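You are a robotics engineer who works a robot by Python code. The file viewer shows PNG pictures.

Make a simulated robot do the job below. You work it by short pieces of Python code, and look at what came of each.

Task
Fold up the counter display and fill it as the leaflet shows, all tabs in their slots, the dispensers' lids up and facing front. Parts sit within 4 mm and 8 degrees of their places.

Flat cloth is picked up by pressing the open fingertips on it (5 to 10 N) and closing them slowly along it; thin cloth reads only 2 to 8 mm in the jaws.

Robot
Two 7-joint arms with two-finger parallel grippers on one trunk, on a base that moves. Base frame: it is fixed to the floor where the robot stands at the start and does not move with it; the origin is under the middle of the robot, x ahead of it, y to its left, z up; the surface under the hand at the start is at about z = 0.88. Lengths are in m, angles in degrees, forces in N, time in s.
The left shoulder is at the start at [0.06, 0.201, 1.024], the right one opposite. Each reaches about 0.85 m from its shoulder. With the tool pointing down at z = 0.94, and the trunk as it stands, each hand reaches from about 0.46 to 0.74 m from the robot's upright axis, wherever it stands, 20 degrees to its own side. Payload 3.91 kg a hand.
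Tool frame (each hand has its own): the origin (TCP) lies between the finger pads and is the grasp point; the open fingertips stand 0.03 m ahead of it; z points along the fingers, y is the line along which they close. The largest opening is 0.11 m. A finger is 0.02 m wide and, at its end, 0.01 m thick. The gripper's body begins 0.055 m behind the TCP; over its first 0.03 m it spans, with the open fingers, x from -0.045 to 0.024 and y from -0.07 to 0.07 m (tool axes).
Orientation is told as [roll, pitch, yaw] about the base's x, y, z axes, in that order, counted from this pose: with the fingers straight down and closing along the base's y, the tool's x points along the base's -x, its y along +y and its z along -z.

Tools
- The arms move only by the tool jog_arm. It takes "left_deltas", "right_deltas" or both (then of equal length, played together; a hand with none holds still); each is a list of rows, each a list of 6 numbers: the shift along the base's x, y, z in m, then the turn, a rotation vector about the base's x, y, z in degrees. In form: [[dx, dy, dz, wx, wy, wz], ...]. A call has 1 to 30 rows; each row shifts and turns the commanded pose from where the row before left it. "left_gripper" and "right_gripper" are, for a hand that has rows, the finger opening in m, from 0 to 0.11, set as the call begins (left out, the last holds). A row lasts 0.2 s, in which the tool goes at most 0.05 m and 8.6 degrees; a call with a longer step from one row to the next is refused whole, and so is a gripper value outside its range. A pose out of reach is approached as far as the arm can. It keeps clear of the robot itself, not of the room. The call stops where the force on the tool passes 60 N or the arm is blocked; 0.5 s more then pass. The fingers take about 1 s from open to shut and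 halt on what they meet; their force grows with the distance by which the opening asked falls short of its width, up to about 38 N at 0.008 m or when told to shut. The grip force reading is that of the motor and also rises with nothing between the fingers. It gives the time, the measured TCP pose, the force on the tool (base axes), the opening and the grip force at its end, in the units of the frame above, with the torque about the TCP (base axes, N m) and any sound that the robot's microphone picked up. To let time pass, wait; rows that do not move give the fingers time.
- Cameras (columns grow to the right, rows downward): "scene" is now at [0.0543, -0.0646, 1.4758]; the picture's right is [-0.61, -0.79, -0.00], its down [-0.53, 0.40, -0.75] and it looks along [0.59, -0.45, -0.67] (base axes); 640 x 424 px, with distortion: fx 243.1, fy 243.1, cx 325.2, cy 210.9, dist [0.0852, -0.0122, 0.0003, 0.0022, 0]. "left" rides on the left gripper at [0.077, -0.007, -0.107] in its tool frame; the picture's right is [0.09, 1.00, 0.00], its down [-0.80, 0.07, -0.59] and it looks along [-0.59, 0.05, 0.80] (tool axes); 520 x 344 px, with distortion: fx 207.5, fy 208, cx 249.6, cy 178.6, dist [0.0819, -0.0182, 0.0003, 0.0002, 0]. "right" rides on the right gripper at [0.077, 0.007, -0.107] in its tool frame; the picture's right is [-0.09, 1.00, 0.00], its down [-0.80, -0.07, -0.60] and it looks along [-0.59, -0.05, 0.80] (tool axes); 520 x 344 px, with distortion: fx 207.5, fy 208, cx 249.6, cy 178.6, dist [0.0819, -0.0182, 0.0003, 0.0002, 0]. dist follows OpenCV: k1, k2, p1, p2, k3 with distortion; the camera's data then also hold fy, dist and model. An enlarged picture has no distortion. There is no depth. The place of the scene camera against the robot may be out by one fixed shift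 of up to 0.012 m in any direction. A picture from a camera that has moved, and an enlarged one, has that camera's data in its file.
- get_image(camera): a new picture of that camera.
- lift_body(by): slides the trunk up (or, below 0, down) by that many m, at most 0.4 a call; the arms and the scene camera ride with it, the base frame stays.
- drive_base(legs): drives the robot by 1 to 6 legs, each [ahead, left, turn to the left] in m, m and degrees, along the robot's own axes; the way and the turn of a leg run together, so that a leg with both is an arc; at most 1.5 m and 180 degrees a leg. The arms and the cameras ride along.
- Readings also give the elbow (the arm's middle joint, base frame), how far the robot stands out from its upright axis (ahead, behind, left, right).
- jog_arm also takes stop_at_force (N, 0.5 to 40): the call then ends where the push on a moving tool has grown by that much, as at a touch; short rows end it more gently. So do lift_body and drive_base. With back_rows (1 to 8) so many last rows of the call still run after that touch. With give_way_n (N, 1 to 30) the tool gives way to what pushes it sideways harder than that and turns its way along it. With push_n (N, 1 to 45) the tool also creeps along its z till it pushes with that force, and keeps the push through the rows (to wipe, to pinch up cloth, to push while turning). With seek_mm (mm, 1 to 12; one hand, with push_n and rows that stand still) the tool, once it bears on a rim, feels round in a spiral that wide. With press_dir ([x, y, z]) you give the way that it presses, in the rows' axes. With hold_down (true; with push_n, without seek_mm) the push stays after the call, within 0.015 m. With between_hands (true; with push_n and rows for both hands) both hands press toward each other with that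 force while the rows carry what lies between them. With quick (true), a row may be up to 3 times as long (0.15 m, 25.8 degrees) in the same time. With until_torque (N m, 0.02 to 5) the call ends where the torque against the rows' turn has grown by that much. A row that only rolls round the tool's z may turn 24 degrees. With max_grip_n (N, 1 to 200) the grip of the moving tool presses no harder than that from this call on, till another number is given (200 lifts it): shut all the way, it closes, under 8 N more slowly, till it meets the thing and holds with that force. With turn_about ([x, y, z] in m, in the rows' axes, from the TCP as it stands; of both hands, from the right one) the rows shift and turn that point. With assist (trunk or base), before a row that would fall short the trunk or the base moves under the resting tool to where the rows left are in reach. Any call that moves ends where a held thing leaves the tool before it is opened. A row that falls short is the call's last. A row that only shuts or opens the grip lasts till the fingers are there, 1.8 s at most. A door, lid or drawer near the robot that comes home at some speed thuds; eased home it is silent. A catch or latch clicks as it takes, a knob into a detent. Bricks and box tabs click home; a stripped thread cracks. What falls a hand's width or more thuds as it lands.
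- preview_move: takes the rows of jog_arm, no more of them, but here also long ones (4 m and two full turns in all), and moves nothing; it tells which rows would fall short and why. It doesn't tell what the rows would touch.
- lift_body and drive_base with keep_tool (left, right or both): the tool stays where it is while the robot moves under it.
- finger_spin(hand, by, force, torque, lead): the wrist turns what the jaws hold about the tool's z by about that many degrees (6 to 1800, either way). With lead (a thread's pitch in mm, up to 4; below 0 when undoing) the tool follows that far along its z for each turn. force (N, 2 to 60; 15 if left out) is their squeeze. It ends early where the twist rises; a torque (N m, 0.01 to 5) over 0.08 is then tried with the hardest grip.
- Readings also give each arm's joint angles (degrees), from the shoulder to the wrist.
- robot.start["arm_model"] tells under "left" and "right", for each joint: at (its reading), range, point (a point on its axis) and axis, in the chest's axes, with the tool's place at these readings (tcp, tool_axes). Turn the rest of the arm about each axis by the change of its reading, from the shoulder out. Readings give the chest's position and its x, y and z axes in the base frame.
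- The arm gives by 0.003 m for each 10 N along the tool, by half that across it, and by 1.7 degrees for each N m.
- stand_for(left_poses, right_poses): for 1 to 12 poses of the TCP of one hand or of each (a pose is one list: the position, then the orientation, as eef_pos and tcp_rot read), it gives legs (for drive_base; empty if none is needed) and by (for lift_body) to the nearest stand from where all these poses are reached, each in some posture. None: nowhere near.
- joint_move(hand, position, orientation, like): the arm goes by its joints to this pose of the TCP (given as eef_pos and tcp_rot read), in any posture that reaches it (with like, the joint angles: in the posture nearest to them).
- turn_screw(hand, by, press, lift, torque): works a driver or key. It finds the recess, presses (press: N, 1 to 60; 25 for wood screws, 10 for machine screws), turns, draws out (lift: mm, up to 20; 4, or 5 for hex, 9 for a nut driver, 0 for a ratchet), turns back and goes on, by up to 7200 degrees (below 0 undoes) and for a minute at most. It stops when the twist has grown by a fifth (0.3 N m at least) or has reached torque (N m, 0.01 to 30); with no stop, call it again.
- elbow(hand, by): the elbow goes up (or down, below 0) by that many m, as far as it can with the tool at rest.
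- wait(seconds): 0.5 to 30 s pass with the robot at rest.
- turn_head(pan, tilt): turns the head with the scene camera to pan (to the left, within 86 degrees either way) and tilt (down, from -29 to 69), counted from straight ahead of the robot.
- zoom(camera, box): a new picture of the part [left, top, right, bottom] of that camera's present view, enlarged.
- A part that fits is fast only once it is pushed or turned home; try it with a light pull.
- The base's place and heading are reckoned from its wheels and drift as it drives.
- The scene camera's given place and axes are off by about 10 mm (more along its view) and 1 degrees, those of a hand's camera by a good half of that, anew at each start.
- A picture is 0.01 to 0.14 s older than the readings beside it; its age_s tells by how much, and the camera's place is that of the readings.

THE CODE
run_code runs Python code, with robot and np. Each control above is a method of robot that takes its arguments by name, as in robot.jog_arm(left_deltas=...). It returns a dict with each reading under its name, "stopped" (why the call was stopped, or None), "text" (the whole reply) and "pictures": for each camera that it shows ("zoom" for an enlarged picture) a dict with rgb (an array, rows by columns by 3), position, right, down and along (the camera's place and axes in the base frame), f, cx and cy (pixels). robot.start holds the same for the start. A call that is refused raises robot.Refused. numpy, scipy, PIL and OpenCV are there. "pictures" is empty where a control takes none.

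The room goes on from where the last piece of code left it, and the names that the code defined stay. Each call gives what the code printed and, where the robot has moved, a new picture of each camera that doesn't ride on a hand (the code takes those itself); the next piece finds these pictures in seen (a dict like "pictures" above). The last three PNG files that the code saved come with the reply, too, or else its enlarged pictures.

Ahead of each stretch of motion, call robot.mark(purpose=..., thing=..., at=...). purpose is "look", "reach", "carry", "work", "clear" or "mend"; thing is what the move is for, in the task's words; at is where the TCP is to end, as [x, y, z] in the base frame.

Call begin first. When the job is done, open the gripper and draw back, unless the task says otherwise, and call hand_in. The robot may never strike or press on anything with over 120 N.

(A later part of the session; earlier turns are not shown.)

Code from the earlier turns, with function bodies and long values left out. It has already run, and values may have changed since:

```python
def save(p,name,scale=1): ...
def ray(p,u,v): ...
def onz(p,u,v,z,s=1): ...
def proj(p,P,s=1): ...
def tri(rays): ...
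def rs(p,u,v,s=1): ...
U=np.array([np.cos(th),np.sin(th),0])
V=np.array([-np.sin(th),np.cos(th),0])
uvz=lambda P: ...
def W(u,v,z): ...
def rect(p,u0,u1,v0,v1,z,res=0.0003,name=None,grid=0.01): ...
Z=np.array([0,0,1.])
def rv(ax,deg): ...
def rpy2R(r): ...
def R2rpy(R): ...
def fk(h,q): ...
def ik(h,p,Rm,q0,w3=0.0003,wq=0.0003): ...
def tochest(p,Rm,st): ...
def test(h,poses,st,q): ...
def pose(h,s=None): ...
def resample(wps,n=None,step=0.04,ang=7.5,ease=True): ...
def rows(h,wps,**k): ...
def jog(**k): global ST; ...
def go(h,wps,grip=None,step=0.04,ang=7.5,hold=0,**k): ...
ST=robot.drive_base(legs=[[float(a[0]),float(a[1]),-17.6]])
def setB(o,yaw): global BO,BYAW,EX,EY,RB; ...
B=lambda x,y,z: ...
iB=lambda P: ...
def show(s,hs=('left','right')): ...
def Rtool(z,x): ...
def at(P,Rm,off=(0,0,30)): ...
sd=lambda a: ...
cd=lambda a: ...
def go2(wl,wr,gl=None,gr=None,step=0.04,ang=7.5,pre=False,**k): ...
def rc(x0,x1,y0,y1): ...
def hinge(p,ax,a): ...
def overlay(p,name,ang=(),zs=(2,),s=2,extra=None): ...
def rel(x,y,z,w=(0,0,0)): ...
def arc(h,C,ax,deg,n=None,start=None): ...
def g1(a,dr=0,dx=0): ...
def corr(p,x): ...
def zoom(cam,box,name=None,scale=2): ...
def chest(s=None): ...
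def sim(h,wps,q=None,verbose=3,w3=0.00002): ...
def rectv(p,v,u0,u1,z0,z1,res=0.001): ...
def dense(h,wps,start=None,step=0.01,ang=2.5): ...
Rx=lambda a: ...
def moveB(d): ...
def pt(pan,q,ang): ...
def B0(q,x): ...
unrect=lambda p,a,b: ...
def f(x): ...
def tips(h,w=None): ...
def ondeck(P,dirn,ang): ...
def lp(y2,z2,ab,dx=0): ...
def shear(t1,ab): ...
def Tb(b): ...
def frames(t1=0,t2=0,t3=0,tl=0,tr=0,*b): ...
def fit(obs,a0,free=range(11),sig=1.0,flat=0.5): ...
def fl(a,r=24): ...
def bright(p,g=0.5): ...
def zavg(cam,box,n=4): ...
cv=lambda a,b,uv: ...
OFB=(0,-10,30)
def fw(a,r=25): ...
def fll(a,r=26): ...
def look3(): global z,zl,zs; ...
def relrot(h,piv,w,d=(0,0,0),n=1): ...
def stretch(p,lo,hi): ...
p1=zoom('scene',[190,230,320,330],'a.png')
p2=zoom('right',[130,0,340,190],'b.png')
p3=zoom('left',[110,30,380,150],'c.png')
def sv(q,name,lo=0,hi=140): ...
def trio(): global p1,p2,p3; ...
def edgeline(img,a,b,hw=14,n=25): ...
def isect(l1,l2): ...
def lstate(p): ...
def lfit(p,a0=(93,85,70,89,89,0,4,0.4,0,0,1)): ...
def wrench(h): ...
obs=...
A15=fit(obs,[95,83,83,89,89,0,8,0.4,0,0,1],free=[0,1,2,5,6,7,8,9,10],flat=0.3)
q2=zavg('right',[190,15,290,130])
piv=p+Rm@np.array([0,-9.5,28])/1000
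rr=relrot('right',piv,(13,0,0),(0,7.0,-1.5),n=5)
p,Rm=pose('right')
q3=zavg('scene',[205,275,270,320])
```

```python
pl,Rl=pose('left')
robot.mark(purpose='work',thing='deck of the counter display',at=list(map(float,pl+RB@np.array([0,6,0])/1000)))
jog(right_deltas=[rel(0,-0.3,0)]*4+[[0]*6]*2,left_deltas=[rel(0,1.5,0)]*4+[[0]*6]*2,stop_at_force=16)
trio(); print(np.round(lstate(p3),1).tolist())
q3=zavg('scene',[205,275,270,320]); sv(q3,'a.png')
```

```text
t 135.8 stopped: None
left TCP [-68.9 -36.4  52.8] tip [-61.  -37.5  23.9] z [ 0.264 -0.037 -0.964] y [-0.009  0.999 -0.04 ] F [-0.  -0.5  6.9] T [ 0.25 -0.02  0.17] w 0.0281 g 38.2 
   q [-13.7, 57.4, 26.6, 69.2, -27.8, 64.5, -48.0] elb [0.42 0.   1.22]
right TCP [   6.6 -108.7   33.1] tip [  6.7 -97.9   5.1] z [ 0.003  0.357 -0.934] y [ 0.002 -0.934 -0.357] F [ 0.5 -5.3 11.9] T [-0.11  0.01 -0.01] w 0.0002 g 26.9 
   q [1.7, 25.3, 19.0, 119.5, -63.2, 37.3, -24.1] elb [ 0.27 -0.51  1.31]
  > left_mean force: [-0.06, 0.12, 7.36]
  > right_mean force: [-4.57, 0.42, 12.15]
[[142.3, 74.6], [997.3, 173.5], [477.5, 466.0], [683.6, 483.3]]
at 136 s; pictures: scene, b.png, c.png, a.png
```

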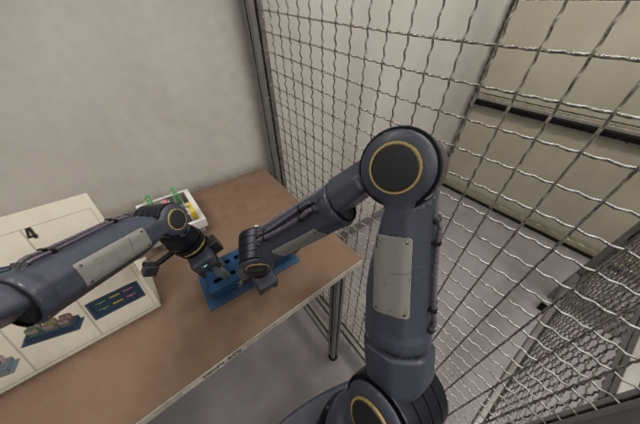

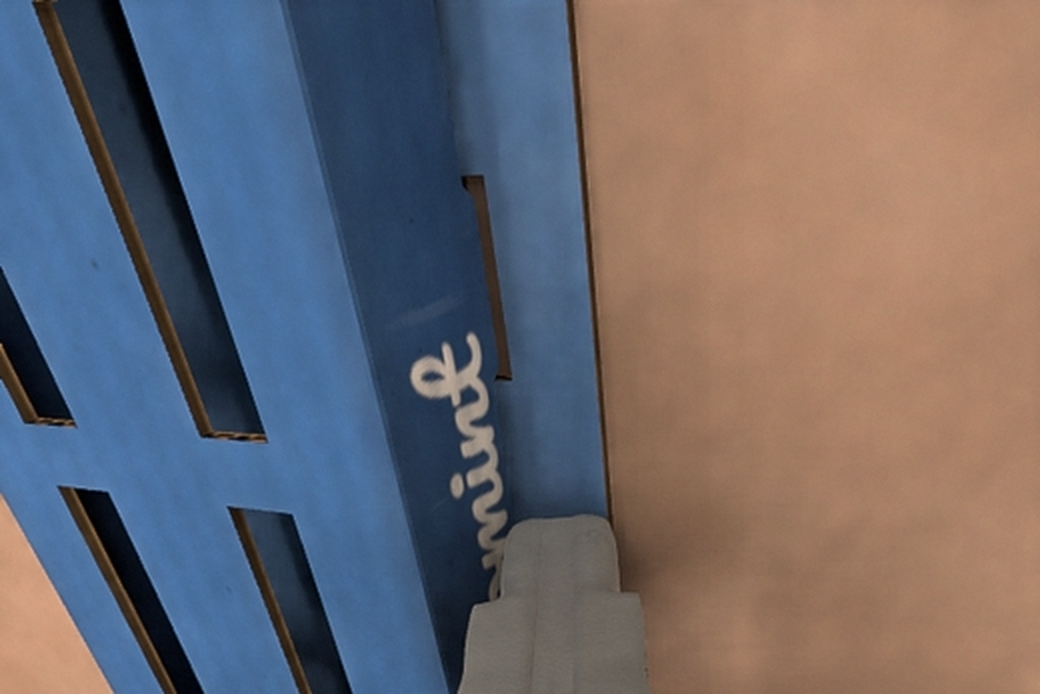

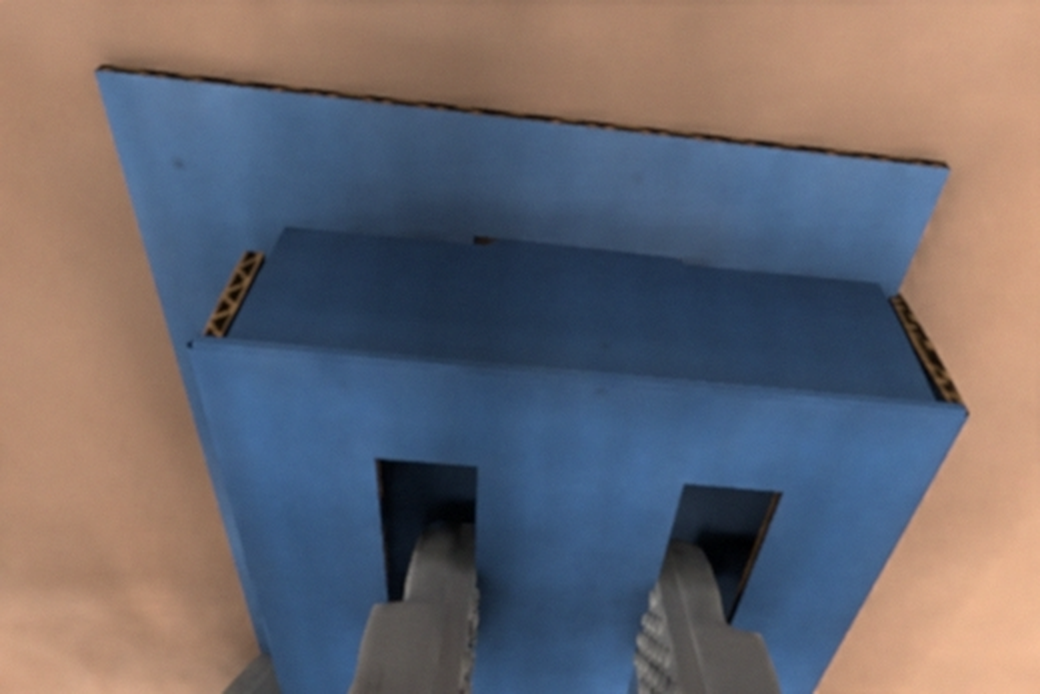

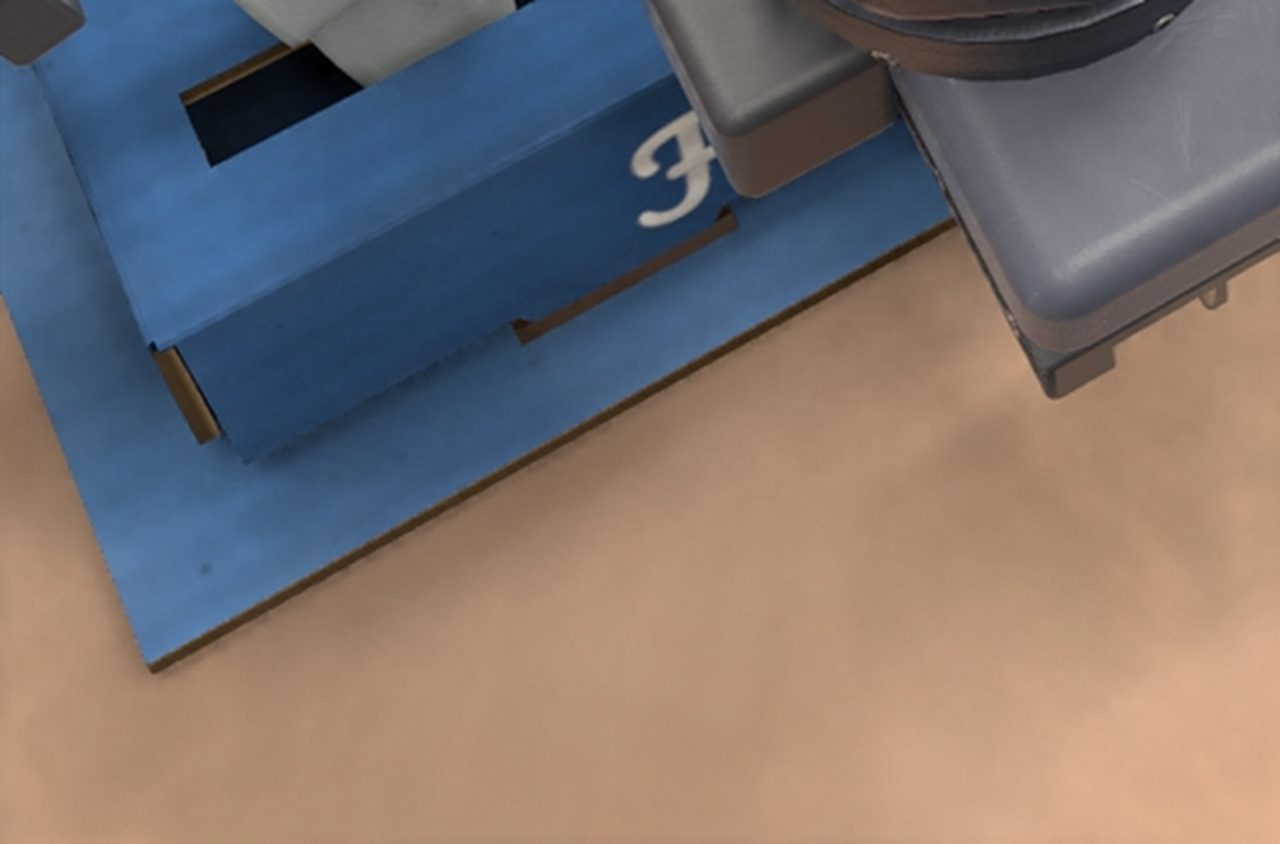

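```python
pl,Rl=pose('left'); piv=B(-64,-37,36)
rl=relrot('left',piv,(3.2,0,0),(0,-4.0,-4.0),n=6)
robot.mark(purpose='work',thing='tabs of the counter display',at=list(map(float,pl+np.sum(np.array(rl)[:,:3],0))))
jog(right_deltas=[[0]*6]*8,left_deltas=rl+[[0]*6]*2,stop_at_force=20)
print([l for l in ST['text'].split('\n') if 'heard' in l])
trio()
q3=zavg('scene',[205,275,270,320]); sv(q3,'a.png')
```

```text
t 137.6 stopped: None
left TCP [-68.3 -37.2  51.9] tip [-60.4 -37.1  23. ] z [ 0.264  0.005 -0.965] y [-0.008  1.     0.003] F [ 1.2  7.5 12. ] T [-0.25  0.07  0.2 ] w 0.0281 g 37.9 
   q [-13.9, 55.9, 26.0, 72.3, -29.1, 61.0, -46.9] elb [0.41 0.01 1.22]
right TCP [   6.5 -108.7   32.9] tip [  6.6 -98.    4.9] z [ 0.003  0.355 -0.935] y [ 0.002 -0.935 -0.355] F [ 1.3 -5.2 12.2] T [-0.12 -0.06  0.03] w 0.0002 g 27.6 
   q [1.7, 25.3, 19.1, 119.6, -63.1, 37.3, -24.1] elb [ 0.27 -0.51  1.31]
  > left_mean force: [7.17, -3.64, 11.43]
  > right_mean force: [-4.59, 0.48, 12.14]
  > heard: click, click, click, click
['heard: click, click, click, click']
at 138 s; pictures: scene, b.png, c.png, a.png
```

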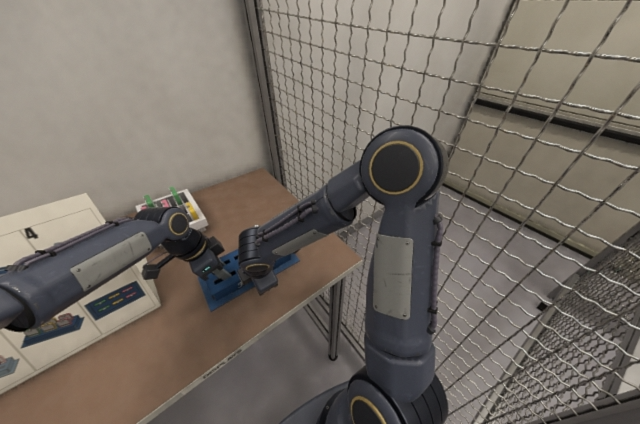

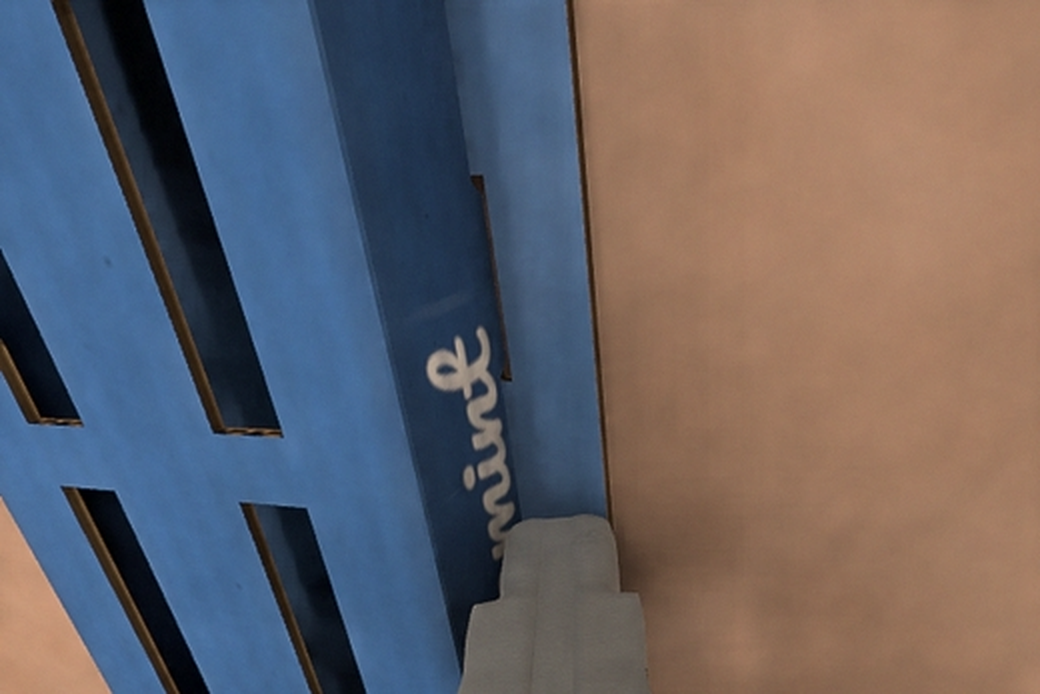

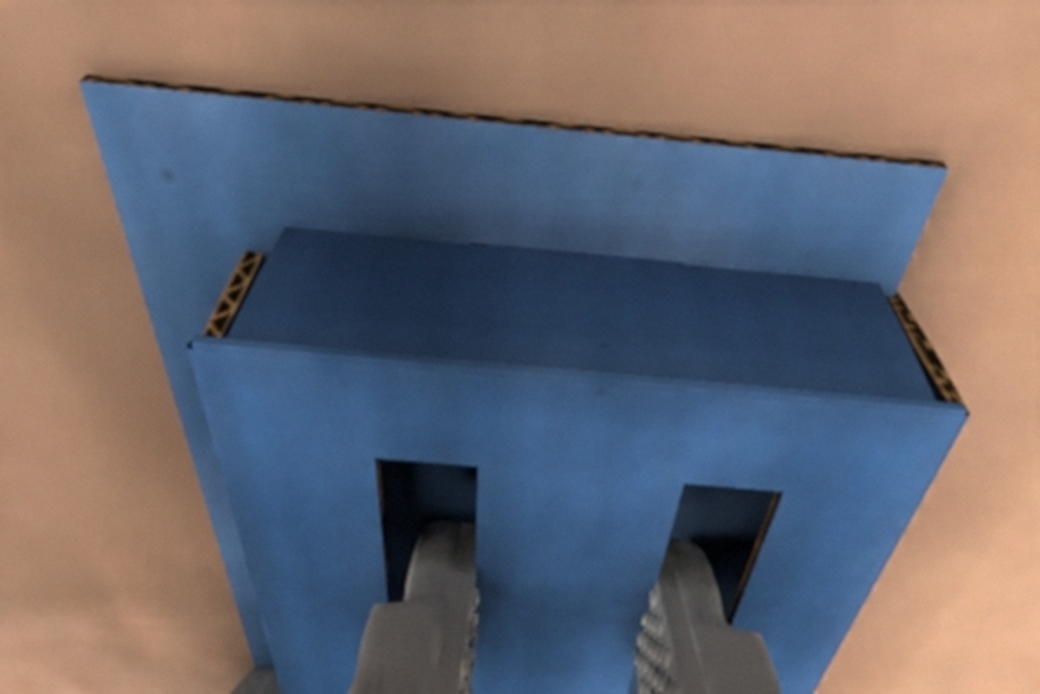

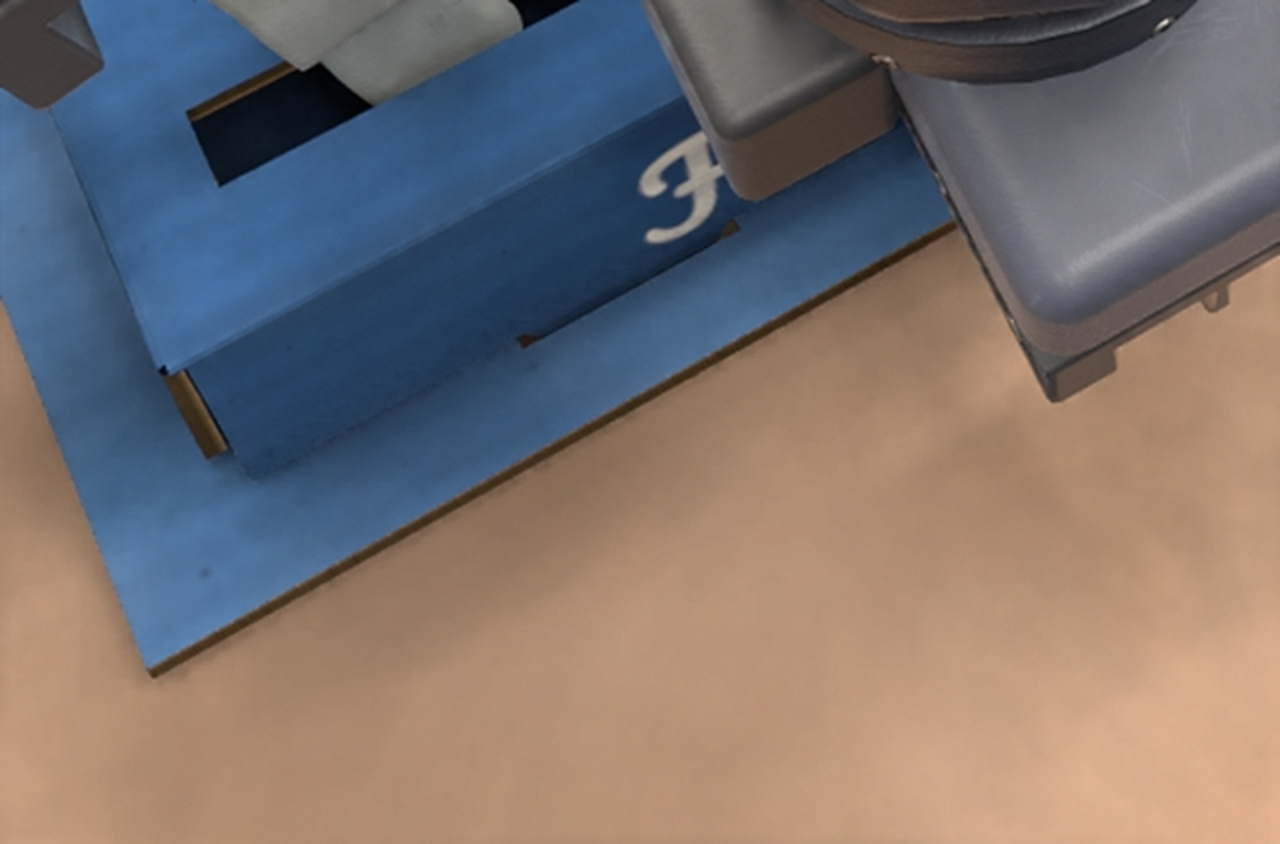

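```python
def lstate(p):
    img=p['rgb'][...,2].astype(float)-0.6*p['rgb'][...,0]
    lt=edgeline(img,(170,88),(920,164),hw=8); lf=edgeline(img,(92,100),(125,230),hw=12); lb=edgeline(img,(942,185),(908,265),hw=12)
    c1=isect(lt,lf); c2=isect(lt,lb)
    s1=isect(edgeline(img,(385,460),(470,466),hw=4),edgeline(img,(478,475),(477,515),hw=4)); s2=isect(edgeline(img,(695,486),(770,491),hw=4),edgeline(img,(683,492),(674,530),hw=4))
    return c1,c2,s1,s2
obs=lfit(p3)+[(p3,'front',(-108,163,0),(246,251)),(p3,'left',(-141,127.6,0),(286,227)),(p3,'left',(-141,36.4,0),(879,283)),
(q3,'base',(-128,-119,2.4),(149,668)),(q3,'deck',(-95.7,111.2,0),(219,186)),(q3,'deck',(-95.7,96.8,0),(186,112)),(q3,'front',(-108,163,0),(251,481)),(q3,'base',(-71,-102.2,2.4),(524,349)),(q3,'base',(-39,-102.2,2.4),(739,230)),
(p2,'deck',(40.3,96.8,0),(214,433)),(p2,'deck',(40.3,111.2,0),(283,438)),(p2,'deck',(27.7,96.8,0),(239,502)),(p2,'deck',(27.7,111.2,0),(307,508)),(p2,'deck',(40.3,67.2,0),(83,427)),(p2,'deck',(27.7,67.2,0),(115,491)),(p2,'deck',(27.7,52.8,0),(61,486)),(p2,'base',(71,-102.2,2.4),(483,175)),(p2,'base',(39,-102.2,2.4),(513,381))]
A16=fit(obs,[86,94,86,89,89,0,10,0.4,0,0,1],free=[0,1,2,3,5,6,7,8,9,10],flat=0.5)
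print('in base frame: tab tip',np.round(pt('front',(55,165.8,1.2),A16[:5]),1),'crease3',np.round(pt('front',(8,132,1.2),A16[:5]),1),'crease2',np.round(pt('deck',(0,32,1.2),A16[:5]),1),'side tab',np.round(pt('left',(-143.8,82,1.2),A16[:5]),1))
q=zavg('left',[215,45,302,103]); sv(q,'a.png',10,120); sv(p1,'b.png',0,170)
```

```text
[[77.6, 79.2], [948.8, 168.0], [477.1, 466.1], [684.0, 483.5]]
angles [86.1 93.3 87.8 89.  89. ] base [ 0.56 11.03  0.08  0.21 -0.24  0.52] offs [ 0.9  0.5 -1.  -1.8 -1.1  0.2  0.9  0.6 -0.1] 
res mm [-0.1 -0.  -0.   0.3 -0.1  0.1 -0.1  0.  -0.2 -0.2 -0.2 -0.1 -0.1 -0.2  0.1  0.2  0.6  0.   0.1  0.2  0.2  0.   0.4 -0.1  0.3 -0.3 -0.5 -0.  -0.4  0.1 -0.3
  0.1 -0.1  0.   0.   0.3 -0.2  0.4  0.3 -0.2  0.2  0.   0.2 -0.1 -0.  -0.3 -0.  -0.1]
in base frame: tab tip [ 54.6 -98.8   0.4] crease3 [  7.9 -97.1  33.9] crease2 [ 0.   2.2 32.9] side tab [-109.8  -47.8   -0.1]
at 138 s; pictures: a.png, b.png
```

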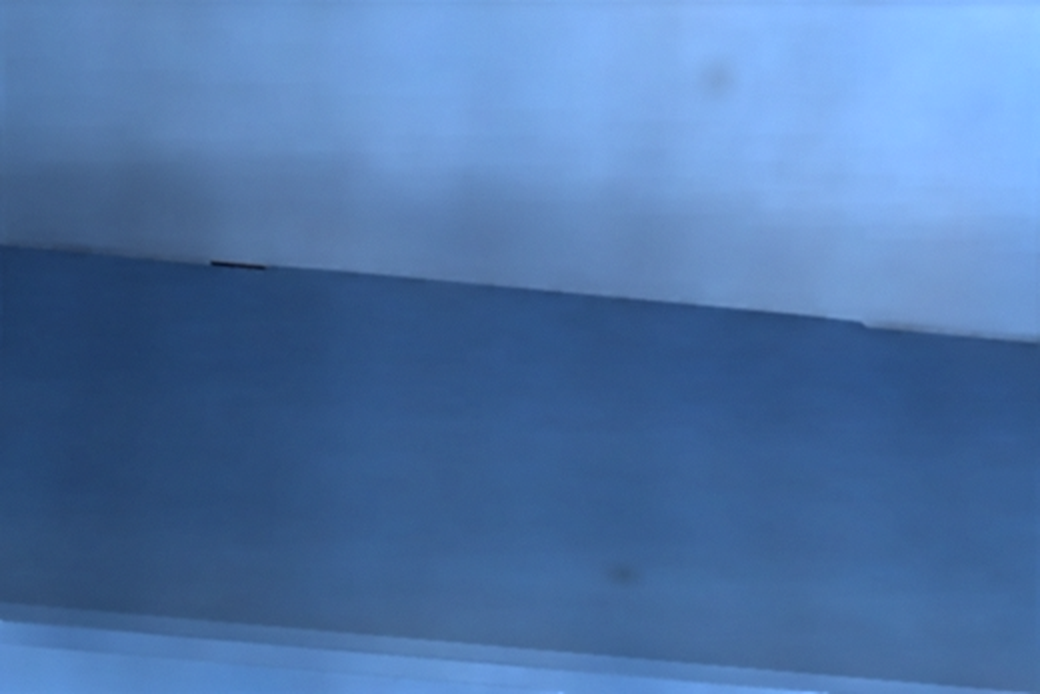

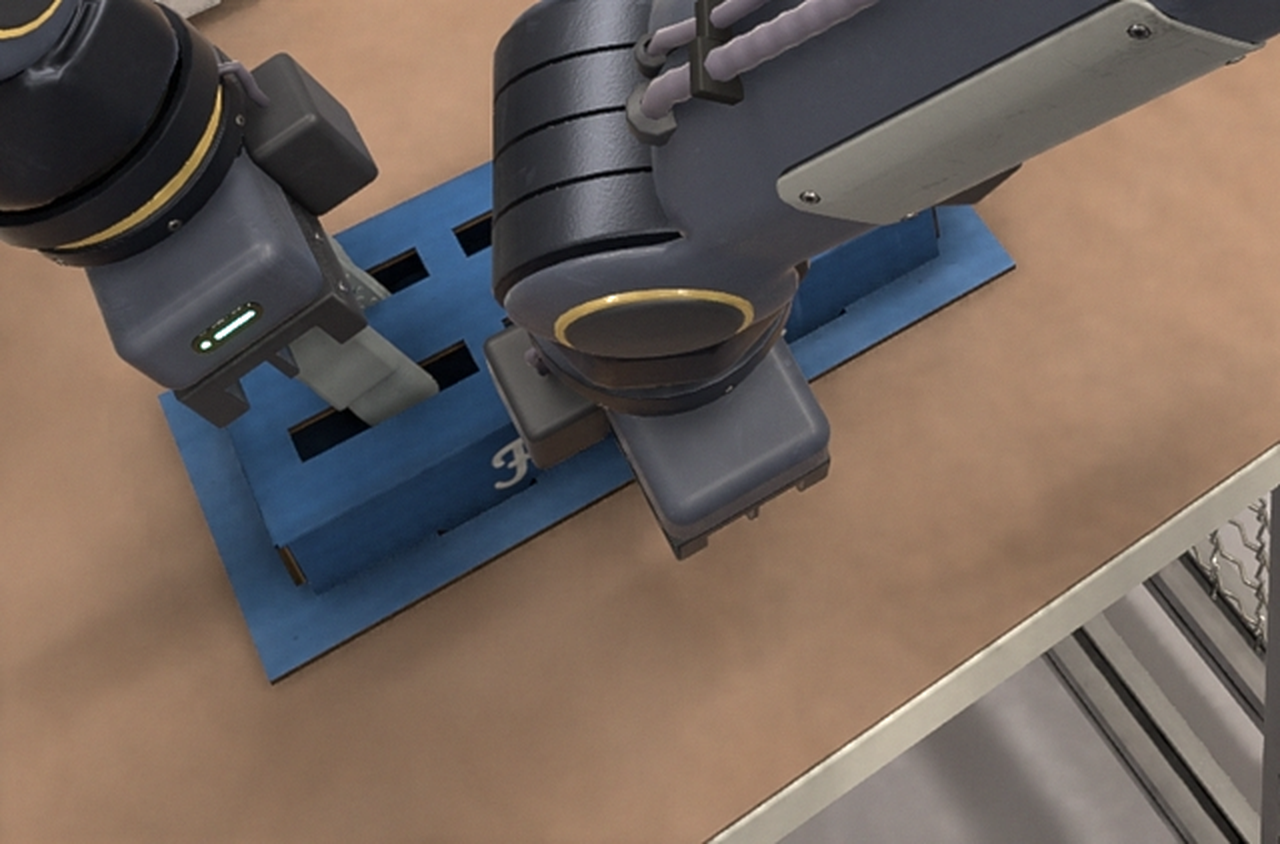

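```python
pl,Rl=pose('left'); piv=B(-64,-37,35)
rl=relrot('left',piv,(-0.6,0,0),(0,-1.0,6.0),n=4)
robot.mark(purpose='work',thing='tabs of the counter display (light pull)',at=list(map(float,pl+np.sum(np.array(rl)[:,:3],0))))
jog(right_deltas=[[0]*6]*6,left_deltas=rl+[[0]*6]*2)
trio(); print(np.round(lstate(p3),1).tolist())
q3=zavg('scene',[205,275,270,320]); sv(q3,'a.png')
```

```text
t 138.9 stopped: None
left TCP [-70.  -39.   51.3] tip [-62.1 -38.8  22.4] z [ 0.266  0.006 -0.964] y [-0.015  1.     0.002] F [ 2.2  6.4 -0.6] T [ 0.34 -0.07  0.31] w 0.0281 g 38.0 
   q [-13.9, 55.6, 25.9, 72.8, -29.0, 60.8, -46.5] elb [0.41 0.01 1.23]
right TCP [   6.  -109.6   33.1] tip [  6.  -98.9   5.1] z [-0.002  0.357 -0.934] y [ 0.009 -0.934 -0.357] F [-0.  -4.7 13.7] T [-0.1  -0.03  0.11] w 0.0002 g 28.0 
   q [1.7, 25.0, 19.1, 119.9, -63.1, 37.1, -24.3] elb [ 0.27 -0.51  1.31]
  > left_mean force: [5.46, -4.45, 0.04]
  > right_mean force: [-4.21, 1.59, 13.64]
[[78.0, 79.4], [949.0, 167.9], [477.2, 466.1], [683.9, 483.4]]
at 139 s; pictures: scene, b.png, c.png, a.png
```

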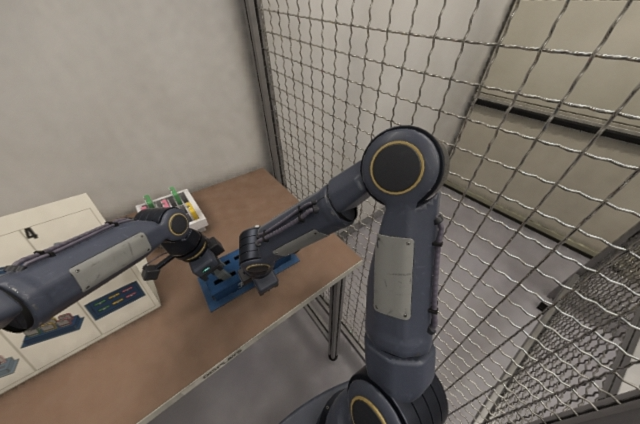

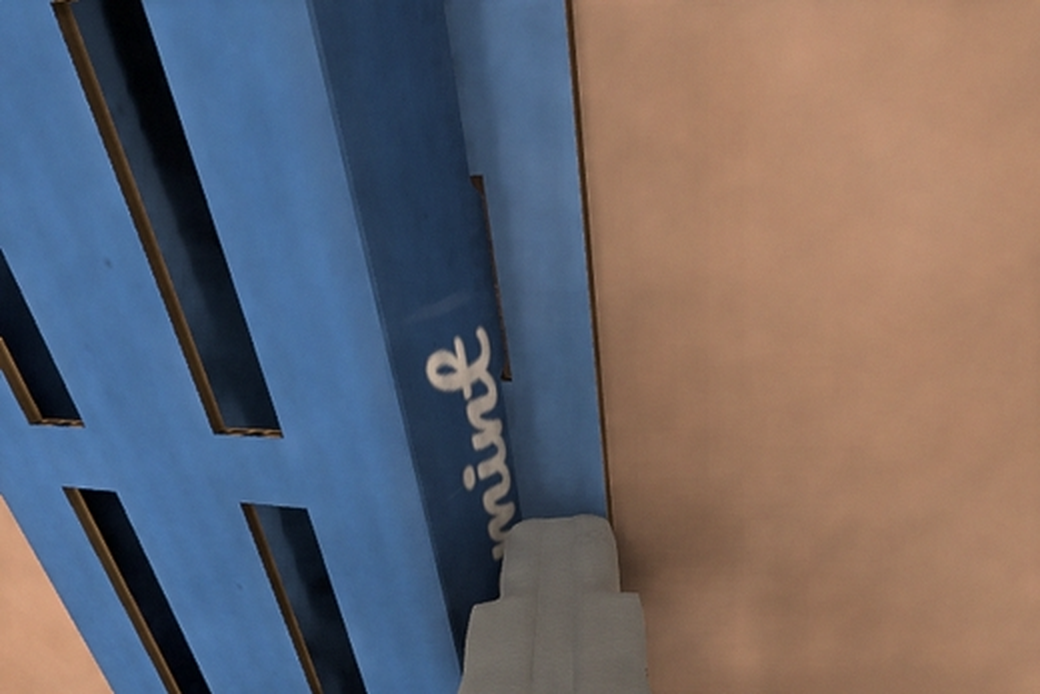

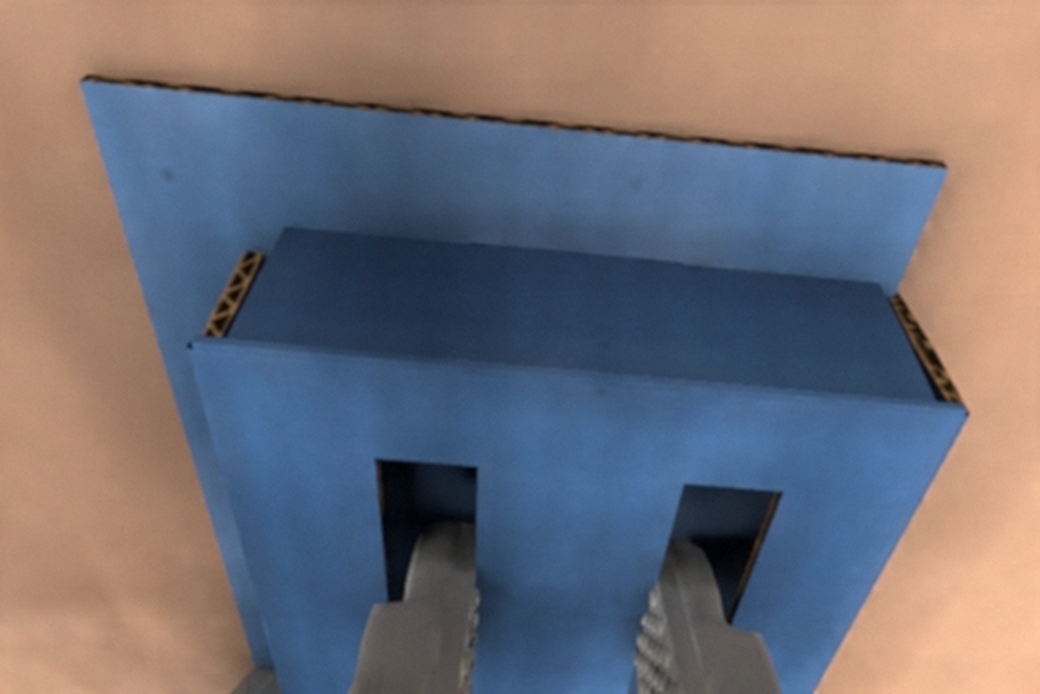

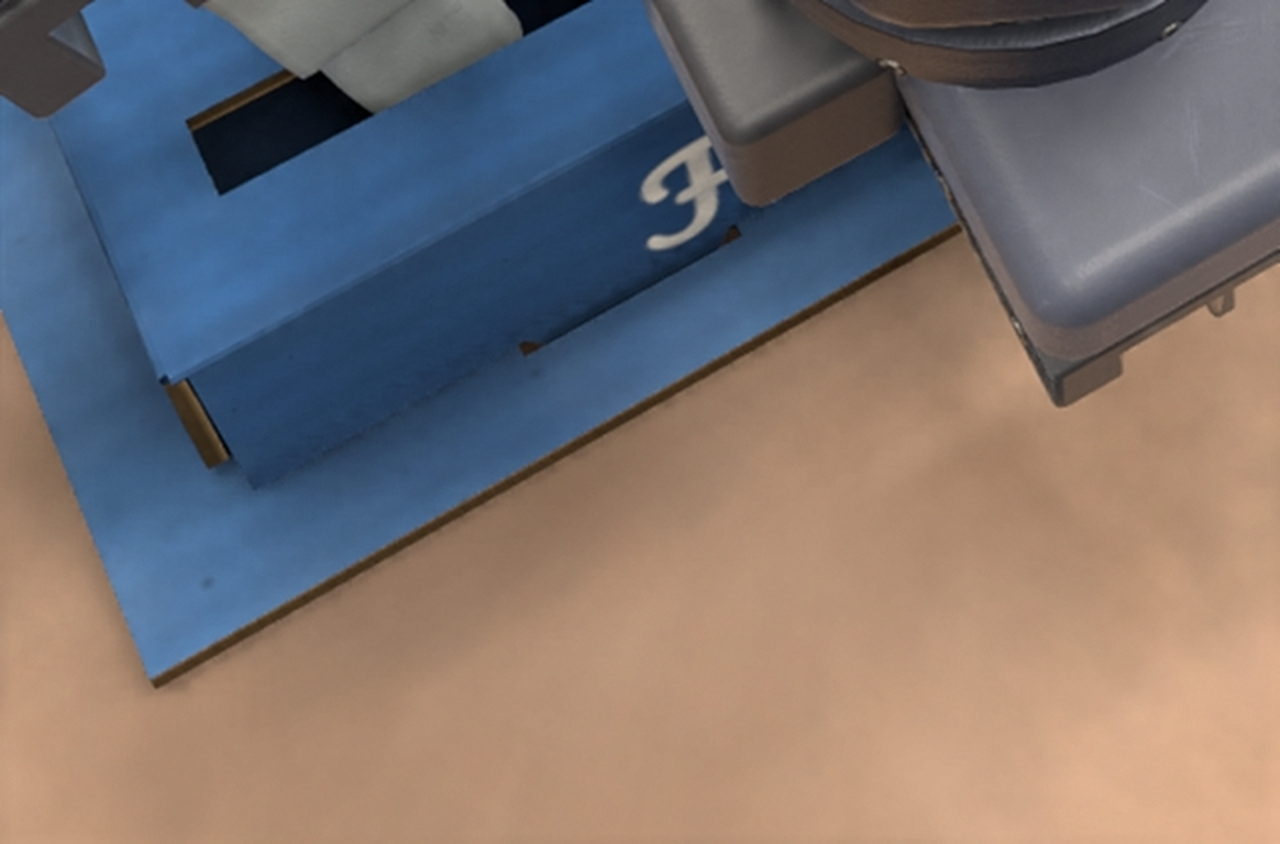

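```python
print([ (j['range']) for j in robot.start['arm_model']['right']['joints']] if 'joints' in robot.start['arm_model']['right'] else robot.start['arm_model']['right'])
print('start',robot.start['left_eef_pos'],robot.start['left_tcp_rot'],robot.start['left_joint angles'])
print('B origin',uvz(B(0,11,0)),BYAW,[np.round(uvz(B(x,y+13,35)),3) for x in(-68,0,68) for y in(-28,-72)])
pt1=zoom('scene',[125,178,220,255],'a.png')
```

```text
{'at': [23.38, -7.38, 5.57, 81.07, -18.58, 99.42, -21.99], 'range': [[-129.0, 129.0], [-84.0, 118.0], [-147.0, 147.0], [2.0, 152.0], [-164.0, 164.0], [-115.0, 115.0], [-172.0, 172.0]], 'point': [[0.059, -0.1453, -0.1507], [0.0589, -0.2004, 0.0005], [0.0468, -0.2299, 0.0967], [0.0186, -0.2988, 0.3213], [0.11, -0.3357, 0.3378], [0.304, -0.414, 0.3728], [0.3041, -0.4141, 0.3028]], 'axis': [[0.0011, 0.3419, -0.9397], [0.3964, 0.8626, 0.3143], [-0.119, -0.2912, 0.9492], [0.3063, 0.8986, 0.3141], [0.9146, -0.3693, 0.1649], [0.3745, 0.9272, -0.0003], [0.0011, -0.0007, -1.0]], 'slides': [False, False, False, False, False, False, False], 'tcp': [0.3042, -0.4142, 0.1678], 'tool_axes': [[-1.0, 0.0001, -0.0011], [0.0001, 1.0, -0.0007], [0.0011, -0.0007, -1.0]]}
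start [0.3714, -0.0679, 1.1552] [0.1, 0.2, -0.1] [-49.6, 31.4, 0.5, 70.4, -13.0, 93.8, 51.0]
B origin [ 0.6401 -0.3537  0.88  ] -20.82296280870466 [array([ 0.619, -0.284,  0.915]), array([ 0.575, -0.281,  0.915]), array([ 0.614, -0.352,  0.915]), array([ 0.57 , -0.349,  0.915]), array([ 0.609, -0.42 ,  0.915]), array([ 0.566, -0.417,  0.915])]
at 139 s; pictures: a.png
```

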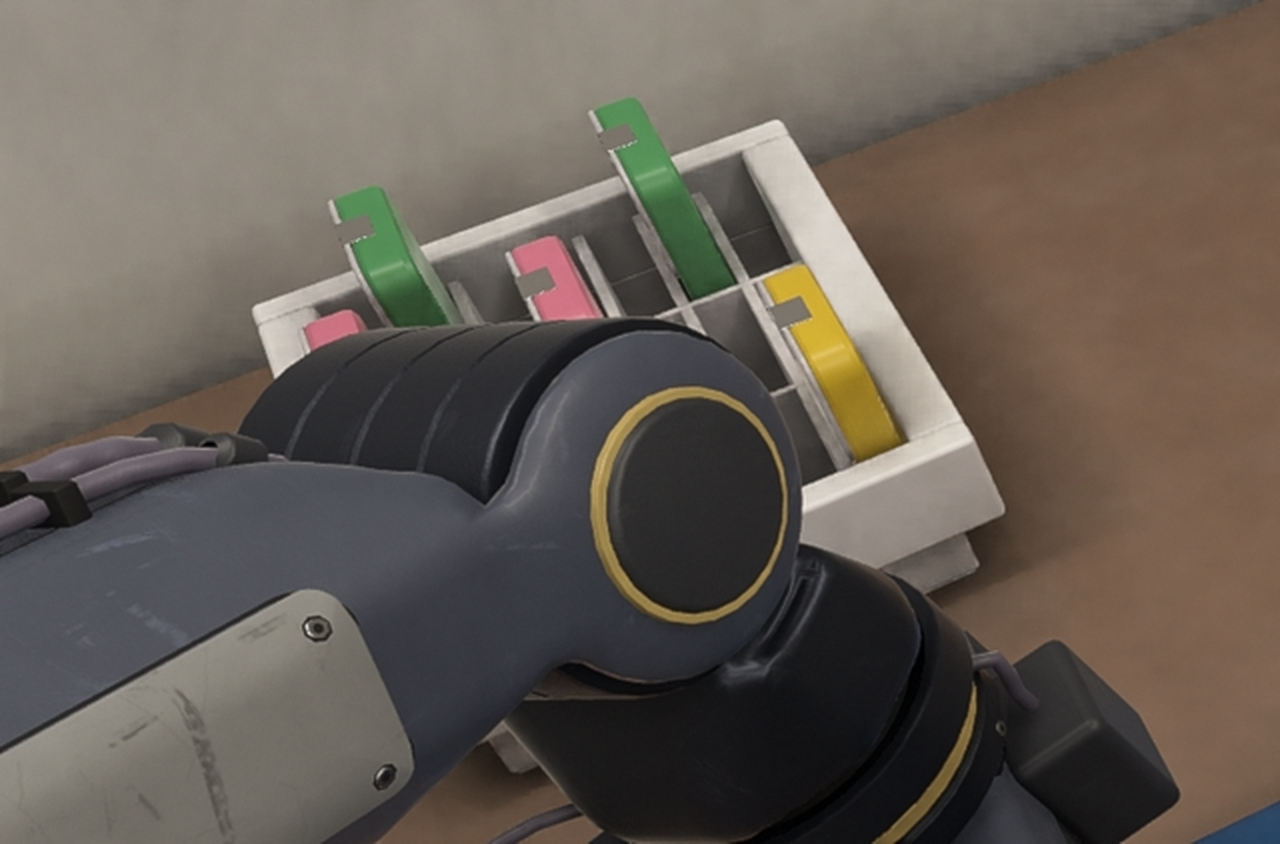

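```python
c0,Rc0=chest()
def Rpick(al,yaw=0):
    z=U*sd(al)-Z*cd(al); y=V; return rv(Z,yaw)@np.stack([np.cross(y,z),y,z],1)
def simc(h,wps,q,c,Rc,w3=0.00002):
    out=[]
    for p,Rm in wps:
        q,e,er=ik(h,Rc.T@(p-c),Rc.T@Rm,q,w3=w3); out.append(np.r_[q,e,er,uvz(Rc@fk(h,q)[2][3]+c)])
    return np.array(out)
print('chest',uvz(c0))
np.set_printoptions(suppress=True,linewidth=200)
for du,dv,dz,al in [(0.16,0,0,25),(0.16,0,0.1,25),(0.16,0.05,0.1,25),(0.12,0.05,0.1,30),(0.20,0.05,0.1,10),(0.22,0.08,0.1,0)]:
    c=c0+W(du,dv,dz); print('--',du,dv,dz,al)
    p,Rm=pose('right'); st=(p+W(du,dv,dz),Rm); q=np.array(ST['right_joint angles'])
    seq=[('far',at(W(0.96,-0.20,0.945),Rpick(al))),('farup',at(W(0.96,-0.20,1.02),Rpick(al))),('plBL',at(W(0.619,-0.284,0.925),Rpick(al,86))),('near',at(W(0.86,-0.29,1.0),Rpick(al))),('plFRup',at(W(0.566,-0.417,0.99),Rpick(al,86))),('plFR',at(W(0.566,-0.417,0.925),Rpick(al,86)))]
    for nm,w in seq:
        o=simc('right',dense('right',[w],start=st,step=0.03,ang=7),q,c,Rc0); q=o[-1,:7]; st=w
        print(nm,np.round(q),'err %.3f'%o[:,7].max(),'elbow',np.round(o[-1,9:],2),'min v %.2f'%o[:,10].min())
```

```text
chest [ 0.079  -0.1926  1.0238]
-- 0.16 0 0 25
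far [-19.  67.  12.  39. -42.  64.  32.] err 0.000 elbow [ 0.59 -0.35  1.18] min v -0.50
farup [-22.  67.  13.  25. -41.  75.  26.] err 0.000 elbow [ 0.58 -0.33  1.19] min v -0.35
plBL [ 33.  26.  53. 117. -22.  46. -56.] err 0.000 elbow [ 0.41 -0.58  1.28] min v -0.58
near [-12.  39.  14.  76. -43.  56.  38.] err 0.000 elbow [ 0.5  -0.45  1.29] min v -0.57
plFRup [  41.   -2.   30.  117.    7.   65. -101.] err 0.000 elbow [ 0.28 -0.5   1.34] min v -0.54
plFR [  42.    5.   28.  123.    3.   53. -103.] err 0.000 elbow [ 0.32 -0.53  1.33] min v -0.53
-- 0.16 0 0.1 25
far [-16.  72.  10.  45. -46.  52.  38.] err 0.000 elbow [ 0.6  -0.35  1.25] min v -0.50
farup [-18.  68.  12.  41. -44.  60.  34.] err 0.000 elbow [ 0.59 -0.35  1.28] min v -0.35
plBL [ 33.  42.  46. 121. -46.  34. -43.] err 0.000 elbow [ 0.48 -0.6   1.32] min v -0.60
near [-12.  45.   7.  83. -47.  41.  44.] err 0.000 elbow [ 0.53 -0.43  1.36] min v -0.59
plFRup [ 73.  20.  65. 125. -17.  48. -86.] err 0.000 elbow [ 0.32 -0.61  1.39] min v -0.61
plFR [ 64.  30.  51. 127. -30.  38. -80.] err 0.000 elbow [ 0.36 -0.64  1.35] min v -0.64
-- 0.16 0.05 0.1 25
far [-12.  68.   9.  51. -45.  48.  35.] err 0.000 elbow [ 0.6  -0.33  1.27] min v -0.45
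farup [-13.  63.  12.  48. -43.  57.  32.] err 0.000 elbow [ 0.59 -0.34  1.29] min v -0.34
plBL [ 43.  39.  48. 121. -41.  37. -55.] err 0.000 elbow [ 0.45 -0.58  1.32] min v -0.58
near [ -6.  42.   7.  85. -46.  39.  38.] err 0.000 elbow [ 0.52 -0.41  1.37] min v -0.57
plFRup [ 79.  19.  63. 120. -15.  52. -96.] err 0.000 elbow [ 0.31 -0.56  1.39] min v -0.56
plFR [ 72.  29.  52. 122. -26.  43. -91.] err 0.000 elbow [ 0.34 -0.59  1.35] min v -0.59
-- 0.12 0.05 0.1 30
far [-11.  73.  10.  42. -47.  47.  33.] err 0.000 elbow [ 0.57 -0.32  1.24] min v -0.45
farup [-13.  68.  12.  38. -45.  55.  29.] err 0.000 elbow [ 0.56 -0.33  1.27] min v -0.33
plBL [ 47.  47.  53. 113. -41.  42. -59.] err 0.000 elbow [ 0.42 -0.6   1.28] min v -0.60
near [ -7.  46.   5.  80. -47.  35.  38.] err 0.000 elbow [ 0.49 -0.4   1.36] min v -0.59
plFRup [ 78.  33.  68. 112. -24.  58. -87.] err 0.000 elbow [ 0.29 -0.61  1.33] min v -0.61
plFR [ 73.  40.  59. 113. -32.  50. -86.] err 0.000 elbow [ 0.31 -0.63  1.29] min v -0.63
-- 0.2 0.05 0.1 10
far [-11.  70.  12.  43. -37.  67.  27.] err 0.000 elbow [ 0.65 -0.33  1.25] min v -0.45
farup [-14.  66.  13.  37. -35.  76.  25.] err 0.000 elbow [ 0.64 -0.33  1.28] min v -0.33
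plBL [ 20.  30.  32. 128. -46.  36. -38.] err 0.000 elbow [ 0.49 -0.5   1.38] min v -0.50
near [ -4.  44.  12.  80. -36.  57.  29.] err 0.000 elbow [ 0.57 -0.42  1.36] min v -0.50
plFRup [ 43.   2.  27. 130. -14.  46. -93.] err 0.000 elbow [ 0.34 -0.47  1.44] min v -0.50
plFR [ 41.  14.  21. 133. -28.  32. -84.] err 0.000 elbow [ 0.39 -0.51  1.41] min v -0.51
-- 0.22 0.08 0.1 0
far [ -9.  72.  13.  35. -32.  79.  20.] err 0.000 elbow [ 0.67 -0.31  1.24] min v -0.42
farup [-12.  69.  13.  28. -32.  89.  18.] err 0.000 elbow [ 0.66 -0.3   1.26] min v -0.31
plBL [ 12.  27.  26. 131. -52.  41. -31.] err 0.000 elbow [ 0.5  -0.45  1.4 ] min v -0.45
near [ -1.  45.  12.  74. -31.  68.  22.] err 0.000 elbow [ 0.59 -0.4   1.35] min v -0.45
plFRup [ 32.  -2.  17. 134. -27.  46. -84.] err 0.000 elbow [ 0.34 -0.42  1.44] min v -0.46
plFR [ 32.  11.  12. 137. -42.  32. -71.] err 0.000 elbow [ 0.41 -0.46  1.42] min v -0.46
at 139 s; pictures: none, as the robot has not moved
```

```python
p,Rm=pose('right')
robot.mark(purpose='clear',thing='counter display',at=list(map(float,p+RB@np.array([5,-16,30])/1000)))
jog(right_deltas=[rel(0,-1.5,4),rel(0,-2.5,4),rel(0,-6,7),rel(5,-6,15)],left_deltas=[rel(0.5,2,0),rel(0.3,1.5,-0.3),[0]*6,[0]*6])
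trio(); print(np.round(lstate(p3),1).tolist())
pl,Rl=pose('left'); p,Rm=pose('right')
wl=[(pl-Rl[:,2]*0.03,Rl),(pl-Rl[:,2]*0.06+W(-0.01,0.02,0),Rl),(W(0.42,0.10,1.10),Rtool((0,0,-1),(-0.7,-0.7,0)))]
wr=[(p+W(0,-0.04,0.06),rv(Z,-10)@rv(EX,-12)@Rm),(W(0.66,-0.42,1.06),Rpick(25))]
sim('left',dense('left',wl,step=0.03,ang=6),verbose=4); sim('right',dense('right',wr,step=0.03,ang=6),verbose=4)
```

```text
t 140.2 stopped: None
left TCP [-69.8 -38.9  50.3] tip [-61.9 -39.1  21.4] z [ 0.262 -0.009 -0.965] y [-0.003  1.    -0.01 ] F [-0.1  0.1  1. ] T [ 0.08 -0.03  0.  ] w 0.0281 g 37.9 
   q [-13.8, 56.1, 26.2, 71.8, -28.7, 62.0, -47.5] elb [0.41 0.   1.23]
right TCP [  10.2 -124.7   58.2] tip [  10.3 -114.    30.2] z [ 0.002  0.357 -0.934] y [ 0.003 -0.934 -0.357] F [-0.   0.9 -0.1] T [ 0.01 -0.02  0.02] w 0.0002 g 27.9 
   q [2.6, 19.4, 21.6, 121.5, -57.2, 39.6, -28.7] elb [ 0.24 -0.51  1.32]
[[80.1, 77.4], [949.0, 168.0], [477.3, 466.1], [683.4, 483.3]]
0 [-14.  54.  27.  71. -28.  65. -48.] err 0.000 0.0 elbow [0.407 0.011 1.234]
4 [ -7.  36.  27.  86. -24.  67. -44.] err 0.000 0.0 elbow [0.341 0.076 1.289]
8 [ -0.  19.  24.  98. -20.  70. -41.] err 0.000 0.0 elbow [0.252 0.117 1.325]
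12 [  7.   3.  18. 103. -18.  77. -42.] err 0.000 0.0 elbow [0.162 0.126 1.34 ]
15 [ 12.  -6.  12. 103. -19.  83. -46.] err 0.000 0.0 elbow [0.111 0.118 1.342]
0 [  6.  17.  24. 117. -47.  47. -37.] err 0.000 0.0 elbow [ 0.232 -0.516  1.324]
4 [  8.  17.  23. 103. -34.  59. -36.] err 0.000 0.0 elbow [ 0.228 -0.52   1.323]
8 [  7.  19.  19.  96. -32.  57. -18.] err 0.000 0.0 elbow [ 0.244 -0.517  1.319]
12 [  3.  23.  15.  88. -32.  55.   3.] err 0.000 0.0 elbow [ 0.262 -0.51   1.314]
15 [ -0.  26.  11.  82. -33.  54.  19.] err 0.000 0.0 elbow [ 0.279 -0.501  1.31 ]
at 140 s; pictures: scene, a.png, b.png, c.png
```

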